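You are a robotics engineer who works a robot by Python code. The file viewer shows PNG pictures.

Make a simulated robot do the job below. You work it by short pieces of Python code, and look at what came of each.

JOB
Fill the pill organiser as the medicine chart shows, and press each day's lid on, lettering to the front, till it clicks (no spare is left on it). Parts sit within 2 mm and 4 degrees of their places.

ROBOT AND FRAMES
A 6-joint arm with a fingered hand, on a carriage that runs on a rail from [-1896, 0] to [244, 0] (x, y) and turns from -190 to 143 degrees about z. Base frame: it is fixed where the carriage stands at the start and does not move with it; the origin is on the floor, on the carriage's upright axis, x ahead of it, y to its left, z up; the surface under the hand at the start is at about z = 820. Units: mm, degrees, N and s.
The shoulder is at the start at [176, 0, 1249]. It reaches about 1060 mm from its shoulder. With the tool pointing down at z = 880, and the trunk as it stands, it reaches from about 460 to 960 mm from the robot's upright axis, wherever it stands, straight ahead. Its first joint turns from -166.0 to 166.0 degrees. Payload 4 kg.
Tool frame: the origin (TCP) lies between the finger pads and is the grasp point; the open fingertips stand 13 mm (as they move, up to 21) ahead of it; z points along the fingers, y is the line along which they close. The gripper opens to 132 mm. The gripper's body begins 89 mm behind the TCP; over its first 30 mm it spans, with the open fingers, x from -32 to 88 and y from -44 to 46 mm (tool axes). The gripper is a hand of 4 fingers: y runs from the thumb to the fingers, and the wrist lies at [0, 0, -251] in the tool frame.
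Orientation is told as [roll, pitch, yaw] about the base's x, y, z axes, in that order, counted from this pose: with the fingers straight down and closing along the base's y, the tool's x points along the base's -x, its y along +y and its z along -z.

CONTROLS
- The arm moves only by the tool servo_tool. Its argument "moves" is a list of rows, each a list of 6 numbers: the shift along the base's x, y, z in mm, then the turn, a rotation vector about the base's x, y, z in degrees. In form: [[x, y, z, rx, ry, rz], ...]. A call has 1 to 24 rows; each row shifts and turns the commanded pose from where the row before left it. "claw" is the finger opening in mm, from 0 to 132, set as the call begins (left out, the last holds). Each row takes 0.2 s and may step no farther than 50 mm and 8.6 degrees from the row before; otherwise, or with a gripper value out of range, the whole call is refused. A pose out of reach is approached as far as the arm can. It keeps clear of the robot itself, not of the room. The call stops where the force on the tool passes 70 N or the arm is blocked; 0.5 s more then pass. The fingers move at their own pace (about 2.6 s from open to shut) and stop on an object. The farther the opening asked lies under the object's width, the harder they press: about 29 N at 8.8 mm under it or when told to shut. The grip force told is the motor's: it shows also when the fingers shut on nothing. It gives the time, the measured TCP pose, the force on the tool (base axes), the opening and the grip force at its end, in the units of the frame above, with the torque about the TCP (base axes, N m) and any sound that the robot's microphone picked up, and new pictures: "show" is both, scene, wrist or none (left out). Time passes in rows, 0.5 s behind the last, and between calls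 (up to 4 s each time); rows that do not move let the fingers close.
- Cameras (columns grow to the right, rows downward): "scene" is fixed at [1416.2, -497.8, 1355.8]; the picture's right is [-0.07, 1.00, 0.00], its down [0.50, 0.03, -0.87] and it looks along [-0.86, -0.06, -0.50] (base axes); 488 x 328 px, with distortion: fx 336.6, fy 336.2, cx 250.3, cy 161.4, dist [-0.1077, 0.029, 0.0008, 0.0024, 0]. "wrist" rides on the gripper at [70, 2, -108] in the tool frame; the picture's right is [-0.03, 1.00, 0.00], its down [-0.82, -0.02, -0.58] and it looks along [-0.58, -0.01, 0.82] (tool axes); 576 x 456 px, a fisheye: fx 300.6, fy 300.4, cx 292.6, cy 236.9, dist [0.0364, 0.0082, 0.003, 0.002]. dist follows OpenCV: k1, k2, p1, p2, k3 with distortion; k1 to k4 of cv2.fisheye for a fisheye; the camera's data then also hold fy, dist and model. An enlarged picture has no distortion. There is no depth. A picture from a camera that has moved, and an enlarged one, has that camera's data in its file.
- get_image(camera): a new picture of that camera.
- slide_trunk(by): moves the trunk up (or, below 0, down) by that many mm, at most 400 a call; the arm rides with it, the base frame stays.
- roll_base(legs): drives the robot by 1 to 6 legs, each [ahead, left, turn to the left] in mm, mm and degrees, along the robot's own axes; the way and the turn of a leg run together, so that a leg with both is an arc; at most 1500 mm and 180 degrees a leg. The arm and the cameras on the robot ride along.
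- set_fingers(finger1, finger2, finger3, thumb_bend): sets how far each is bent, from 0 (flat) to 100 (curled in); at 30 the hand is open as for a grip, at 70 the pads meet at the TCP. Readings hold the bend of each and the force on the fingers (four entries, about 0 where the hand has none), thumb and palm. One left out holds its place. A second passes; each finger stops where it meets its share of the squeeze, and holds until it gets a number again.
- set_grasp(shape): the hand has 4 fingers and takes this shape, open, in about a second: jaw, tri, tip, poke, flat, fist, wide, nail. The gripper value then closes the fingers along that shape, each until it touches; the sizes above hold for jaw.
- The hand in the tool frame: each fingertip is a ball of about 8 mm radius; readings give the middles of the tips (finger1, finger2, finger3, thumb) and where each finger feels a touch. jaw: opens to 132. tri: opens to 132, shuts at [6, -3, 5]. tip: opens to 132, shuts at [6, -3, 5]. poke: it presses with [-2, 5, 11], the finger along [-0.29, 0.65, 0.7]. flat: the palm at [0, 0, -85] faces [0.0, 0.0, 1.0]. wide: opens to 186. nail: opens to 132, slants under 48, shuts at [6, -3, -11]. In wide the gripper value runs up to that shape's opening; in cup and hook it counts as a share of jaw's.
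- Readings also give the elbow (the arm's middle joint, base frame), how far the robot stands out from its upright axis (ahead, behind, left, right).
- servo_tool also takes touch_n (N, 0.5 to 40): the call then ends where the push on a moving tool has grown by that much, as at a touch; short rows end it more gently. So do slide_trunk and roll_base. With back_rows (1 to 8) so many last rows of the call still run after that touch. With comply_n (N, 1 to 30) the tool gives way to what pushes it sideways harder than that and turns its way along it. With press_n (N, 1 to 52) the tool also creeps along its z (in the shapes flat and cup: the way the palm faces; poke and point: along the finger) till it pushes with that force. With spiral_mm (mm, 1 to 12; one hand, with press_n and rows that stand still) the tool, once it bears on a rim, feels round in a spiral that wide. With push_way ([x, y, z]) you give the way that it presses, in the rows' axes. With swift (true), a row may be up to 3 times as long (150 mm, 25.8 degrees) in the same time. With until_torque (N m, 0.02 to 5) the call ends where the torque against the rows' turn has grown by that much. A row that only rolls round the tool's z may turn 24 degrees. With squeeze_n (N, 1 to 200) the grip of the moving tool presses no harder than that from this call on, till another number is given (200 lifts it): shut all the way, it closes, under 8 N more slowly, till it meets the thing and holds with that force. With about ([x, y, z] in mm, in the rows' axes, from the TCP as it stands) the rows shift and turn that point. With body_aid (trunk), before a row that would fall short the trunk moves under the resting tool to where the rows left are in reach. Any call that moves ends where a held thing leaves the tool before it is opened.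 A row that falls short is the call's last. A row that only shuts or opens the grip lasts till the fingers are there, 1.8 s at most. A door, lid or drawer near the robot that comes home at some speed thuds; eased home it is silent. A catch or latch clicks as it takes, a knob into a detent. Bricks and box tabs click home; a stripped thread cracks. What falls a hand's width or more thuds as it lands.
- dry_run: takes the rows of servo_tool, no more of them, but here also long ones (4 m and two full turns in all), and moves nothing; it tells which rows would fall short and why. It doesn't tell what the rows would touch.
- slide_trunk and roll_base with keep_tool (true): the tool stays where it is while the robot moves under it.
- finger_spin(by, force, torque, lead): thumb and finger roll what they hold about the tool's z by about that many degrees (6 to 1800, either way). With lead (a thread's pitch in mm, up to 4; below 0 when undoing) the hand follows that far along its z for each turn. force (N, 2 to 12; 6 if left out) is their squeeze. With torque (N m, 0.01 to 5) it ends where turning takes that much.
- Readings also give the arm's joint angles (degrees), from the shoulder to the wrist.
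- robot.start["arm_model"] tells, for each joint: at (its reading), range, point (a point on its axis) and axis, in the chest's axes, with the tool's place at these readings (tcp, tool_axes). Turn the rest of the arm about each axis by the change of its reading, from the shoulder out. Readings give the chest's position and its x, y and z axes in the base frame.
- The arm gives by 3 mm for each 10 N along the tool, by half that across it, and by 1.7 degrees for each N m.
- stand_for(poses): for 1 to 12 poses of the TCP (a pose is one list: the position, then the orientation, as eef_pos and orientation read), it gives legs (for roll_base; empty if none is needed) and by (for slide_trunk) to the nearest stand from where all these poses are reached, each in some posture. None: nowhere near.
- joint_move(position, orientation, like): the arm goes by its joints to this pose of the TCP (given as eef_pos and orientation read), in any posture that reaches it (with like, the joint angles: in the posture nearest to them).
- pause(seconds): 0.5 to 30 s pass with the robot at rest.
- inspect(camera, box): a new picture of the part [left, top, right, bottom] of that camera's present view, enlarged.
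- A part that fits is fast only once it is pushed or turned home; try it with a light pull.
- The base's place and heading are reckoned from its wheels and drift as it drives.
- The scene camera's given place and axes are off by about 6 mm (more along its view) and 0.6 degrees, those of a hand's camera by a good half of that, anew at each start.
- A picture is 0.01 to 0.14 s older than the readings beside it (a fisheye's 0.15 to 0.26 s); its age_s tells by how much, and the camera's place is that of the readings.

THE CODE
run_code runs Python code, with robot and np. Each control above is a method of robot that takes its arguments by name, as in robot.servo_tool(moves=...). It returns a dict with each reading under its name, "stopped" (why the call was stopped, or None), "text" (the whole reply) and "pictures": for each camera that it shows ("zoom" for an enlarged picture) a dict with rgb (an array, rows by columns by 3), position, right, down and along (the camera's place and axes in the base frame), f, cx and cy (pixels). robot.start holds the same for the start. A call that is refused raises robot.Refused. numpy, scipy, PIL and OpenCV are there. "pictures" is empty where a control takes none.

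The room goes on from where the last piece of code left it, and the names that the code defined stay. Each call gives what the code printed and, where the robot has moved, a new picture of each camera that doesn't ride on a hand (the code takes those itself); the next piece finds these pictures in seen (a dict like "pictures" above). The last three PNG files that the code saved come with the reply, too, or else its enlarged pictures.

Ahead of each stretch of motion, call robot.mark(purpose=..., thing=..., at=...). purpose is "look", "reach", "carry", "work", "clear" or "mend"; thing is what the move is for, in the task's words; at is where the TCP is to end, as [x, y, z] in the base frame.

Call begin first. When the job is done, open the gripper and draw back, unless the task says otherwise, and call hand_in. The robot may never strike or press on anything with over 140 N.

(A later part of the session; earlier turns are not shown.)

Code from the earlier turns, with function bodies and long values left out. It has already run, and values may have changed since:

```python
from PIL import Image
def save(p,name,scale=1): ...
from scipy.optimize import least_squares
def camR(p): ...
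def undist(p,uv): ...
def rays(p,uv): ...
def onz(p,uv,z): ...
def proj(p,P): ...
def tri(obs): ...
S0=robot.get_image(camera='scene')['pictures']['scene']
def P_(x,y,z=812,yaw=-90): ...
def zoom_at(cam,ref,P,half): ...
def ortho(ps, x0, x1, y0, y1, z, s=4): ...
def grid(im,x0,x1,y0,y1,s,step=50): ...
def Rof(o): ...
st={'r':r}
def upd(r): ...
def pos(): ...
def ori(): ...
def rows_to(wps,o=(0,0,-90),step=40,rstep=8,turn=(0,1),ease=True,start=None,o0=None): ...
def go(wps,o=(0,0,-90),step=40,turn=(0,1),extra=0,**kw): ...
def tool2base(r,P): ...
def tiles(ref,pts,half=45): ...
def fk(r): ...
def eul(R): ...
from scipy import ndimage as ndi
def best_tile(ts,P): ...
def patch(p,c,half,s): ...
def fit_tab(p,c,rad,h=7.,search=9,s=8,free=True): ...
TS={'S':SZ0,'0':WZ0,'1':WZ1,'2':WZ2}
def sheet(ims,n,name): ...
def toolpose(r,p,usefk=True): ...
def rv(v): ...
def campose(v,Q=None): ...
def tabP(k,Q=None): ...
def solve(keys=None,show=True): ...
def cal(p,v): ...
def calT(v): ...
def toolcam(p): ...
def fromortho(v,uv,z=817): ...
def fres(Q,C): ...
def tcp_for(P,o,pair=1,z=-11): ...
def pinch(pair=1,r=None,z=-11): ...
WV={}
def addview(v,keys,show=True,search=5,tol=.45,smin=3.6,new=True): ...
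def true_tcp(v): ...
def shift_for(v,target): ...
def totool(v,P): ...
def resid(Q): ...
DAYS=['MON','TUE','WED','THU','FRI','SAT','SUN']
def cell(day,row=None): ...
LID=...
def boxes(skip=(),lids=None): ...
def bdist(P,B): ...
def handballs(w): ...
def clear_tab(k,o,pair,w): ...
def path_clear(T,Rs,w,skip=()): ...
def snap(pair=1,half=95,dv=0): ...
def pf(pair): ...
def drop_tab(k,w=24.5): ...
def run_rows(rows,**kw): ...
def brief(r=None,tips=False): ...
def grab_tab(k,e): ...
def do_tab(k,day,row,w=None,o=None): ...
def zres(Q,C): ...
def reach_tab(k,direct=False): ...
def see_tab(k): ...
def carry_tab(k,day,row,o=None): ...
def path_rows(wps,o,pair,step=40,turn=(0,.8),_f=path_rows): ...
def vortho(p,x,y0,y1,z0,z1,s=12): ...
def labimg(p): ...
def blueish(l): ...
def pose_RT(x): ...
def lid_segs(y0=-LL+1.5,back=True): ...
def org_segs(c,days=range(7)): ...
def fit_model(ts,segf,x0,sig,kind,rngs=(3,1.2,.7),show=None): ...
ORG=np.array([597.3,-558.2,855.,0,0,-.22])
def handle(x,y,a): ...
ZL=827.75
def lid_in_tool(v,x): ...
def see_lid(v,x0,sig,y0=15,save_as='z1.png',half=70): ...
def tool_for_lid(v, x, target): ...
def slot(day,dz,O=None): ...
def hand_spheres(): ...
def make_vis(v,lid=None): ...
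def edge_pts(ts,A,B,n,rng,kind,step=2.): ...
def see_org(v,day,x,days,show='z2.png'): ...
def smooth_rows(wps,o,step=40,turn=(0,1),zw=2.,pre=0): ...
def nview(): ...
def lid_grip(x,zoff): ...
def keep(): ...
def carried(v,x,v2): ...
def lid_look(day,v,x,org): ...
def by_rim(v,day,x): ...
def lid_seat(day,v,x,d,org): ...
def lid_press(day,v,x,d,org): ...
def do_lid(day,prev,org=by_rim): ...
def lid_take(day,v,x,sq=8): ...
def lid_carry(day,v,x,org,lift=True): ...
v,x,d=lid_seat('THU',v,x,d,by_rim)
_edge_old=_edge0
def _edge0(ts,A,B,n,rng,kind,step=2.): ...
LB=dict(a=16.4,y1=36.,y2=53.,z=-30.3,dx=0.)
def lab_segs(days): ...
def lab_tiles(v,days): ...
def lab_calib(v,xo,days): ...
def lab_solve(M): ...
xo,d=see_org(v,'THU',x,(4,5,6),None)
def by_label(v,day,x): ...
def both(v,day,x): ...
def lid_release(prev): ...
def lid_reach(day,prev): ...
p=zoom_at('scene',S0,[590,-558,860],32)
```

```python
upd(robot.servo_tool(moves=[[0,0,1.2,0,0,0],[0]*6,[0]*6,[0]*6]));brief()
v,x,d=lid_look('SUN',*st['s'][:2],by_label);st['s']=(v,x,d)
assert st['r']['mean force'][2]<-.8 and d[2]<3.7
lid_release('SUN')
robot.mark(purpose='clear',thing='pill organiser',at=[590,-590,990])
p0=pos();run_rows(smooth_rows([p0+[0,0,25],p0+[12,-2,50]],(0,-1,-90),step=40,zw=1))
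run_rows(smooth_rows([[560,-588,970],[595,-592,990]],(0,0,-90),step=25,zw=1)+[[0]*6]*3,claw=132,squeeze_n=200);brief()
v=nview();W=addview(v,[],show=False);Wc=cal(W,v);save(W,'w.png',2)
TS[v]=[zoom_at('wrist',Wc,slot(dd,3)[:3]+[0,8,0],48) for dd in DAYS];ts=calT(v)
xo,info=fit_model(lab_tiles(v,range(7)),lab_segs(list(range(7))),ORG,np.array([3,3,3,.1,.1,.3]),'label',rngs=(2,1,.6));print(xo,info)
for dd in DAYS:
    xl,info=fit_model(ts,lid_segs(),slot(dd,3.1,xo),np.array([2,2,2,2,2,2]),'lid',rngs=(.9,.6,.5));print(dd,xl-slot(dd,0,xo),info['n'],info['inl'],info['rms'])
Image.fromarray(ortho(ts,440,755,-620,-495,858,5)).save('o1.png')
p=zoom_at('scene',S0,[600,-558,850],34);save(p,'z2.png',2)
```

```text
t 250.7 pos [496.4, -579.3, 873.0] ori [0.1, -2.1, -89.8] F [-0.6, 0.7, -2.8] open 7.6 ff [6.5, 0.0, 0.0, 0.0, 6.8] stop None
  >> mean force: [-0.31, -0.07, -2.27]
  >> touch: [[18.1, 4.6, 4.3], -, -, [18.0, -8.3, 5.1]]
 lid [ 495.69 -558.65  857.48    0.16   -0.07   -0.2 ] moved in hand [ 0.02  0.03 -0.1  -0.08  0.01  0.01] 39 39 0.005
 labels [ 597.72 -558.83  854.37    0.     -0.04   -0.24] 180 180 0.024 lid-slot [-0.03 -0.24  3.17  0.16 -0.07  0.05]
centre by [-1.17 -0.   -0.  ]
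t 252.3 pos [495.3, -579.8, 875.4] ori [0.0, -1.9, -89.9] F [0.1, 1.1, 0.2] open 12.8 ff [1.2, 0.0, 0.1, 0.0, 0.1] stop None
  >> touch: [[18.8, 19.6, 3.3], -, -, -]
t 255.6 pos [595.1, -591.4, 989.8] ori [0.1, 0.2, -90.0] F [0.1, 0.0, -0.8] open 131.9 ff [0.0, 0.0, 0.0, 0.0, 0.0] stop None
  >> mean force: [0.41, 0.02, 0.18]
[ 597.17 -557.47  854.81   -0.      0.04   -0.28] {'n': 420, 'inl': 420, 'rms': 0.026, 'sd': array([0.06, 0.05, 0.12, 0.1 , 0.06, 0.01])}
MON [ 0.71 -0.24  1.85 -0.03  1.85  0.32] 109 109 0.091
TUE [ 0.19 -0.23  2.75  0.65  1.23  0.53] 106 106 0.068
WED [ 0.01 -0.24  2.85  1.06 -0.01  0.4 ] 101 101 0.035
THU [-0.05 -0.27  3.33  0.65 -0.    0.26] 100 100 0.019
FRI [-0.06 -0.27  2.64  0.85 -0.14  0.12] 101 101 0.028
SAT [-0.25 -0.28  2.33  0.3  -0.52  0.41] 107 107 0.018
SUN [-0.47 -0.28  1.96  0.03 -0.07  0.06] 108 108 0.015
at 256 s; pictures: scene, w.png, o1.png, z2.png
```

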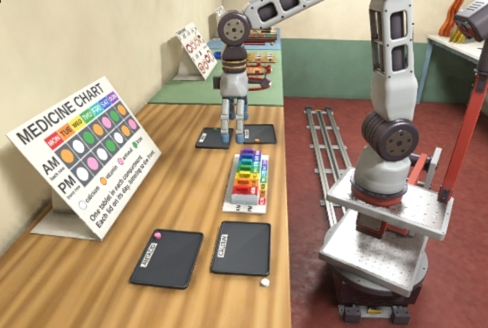

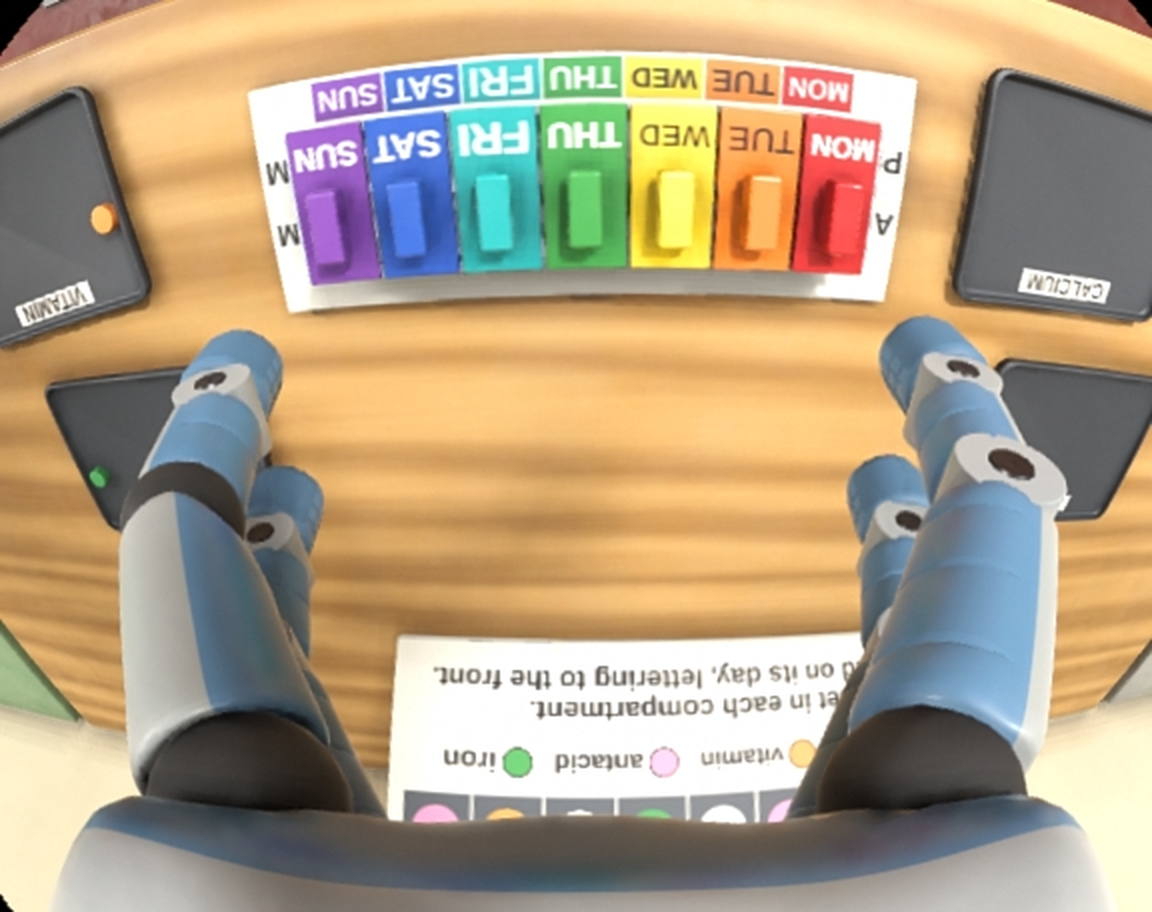

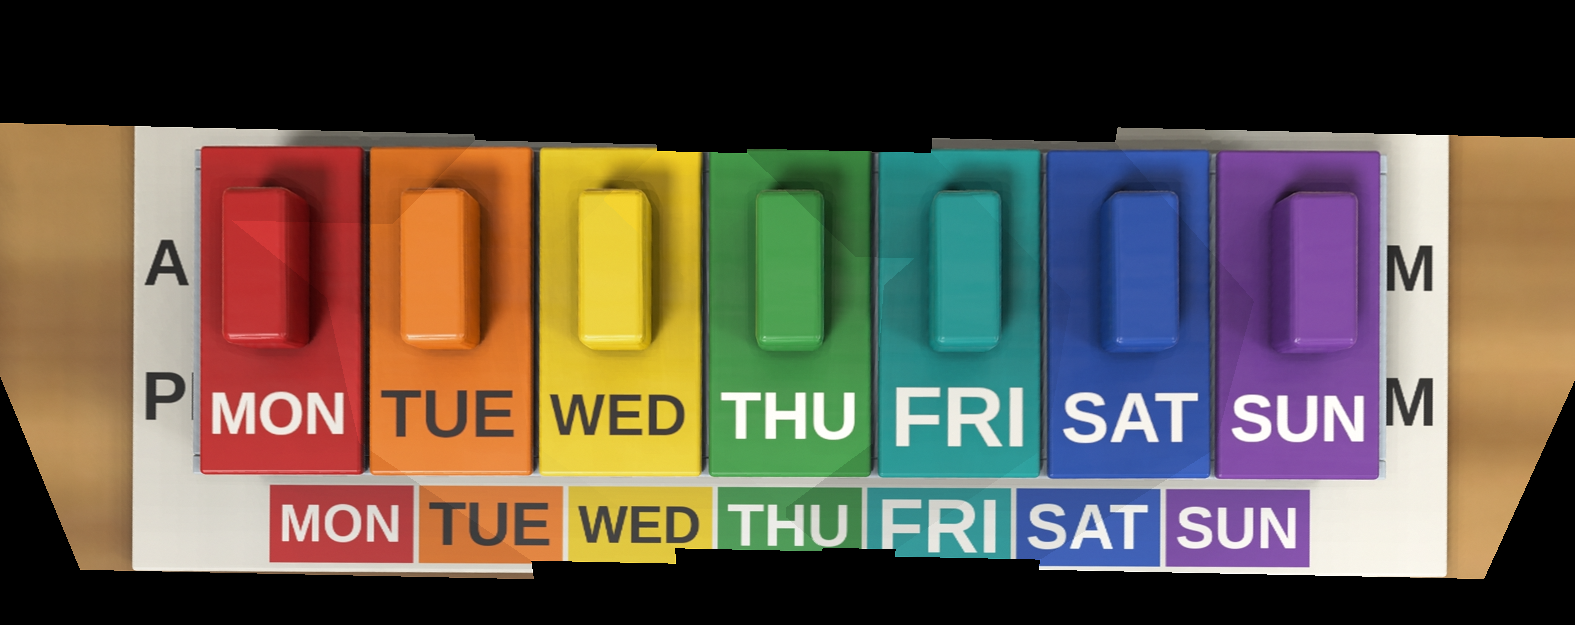

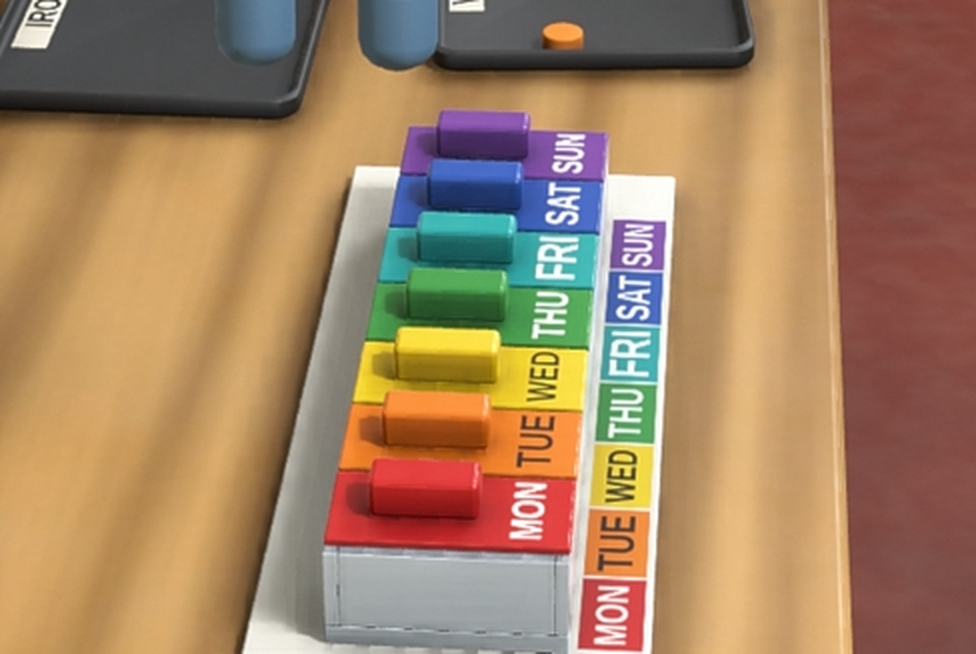

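Request:
hand_in()

```text
Handed in.
```

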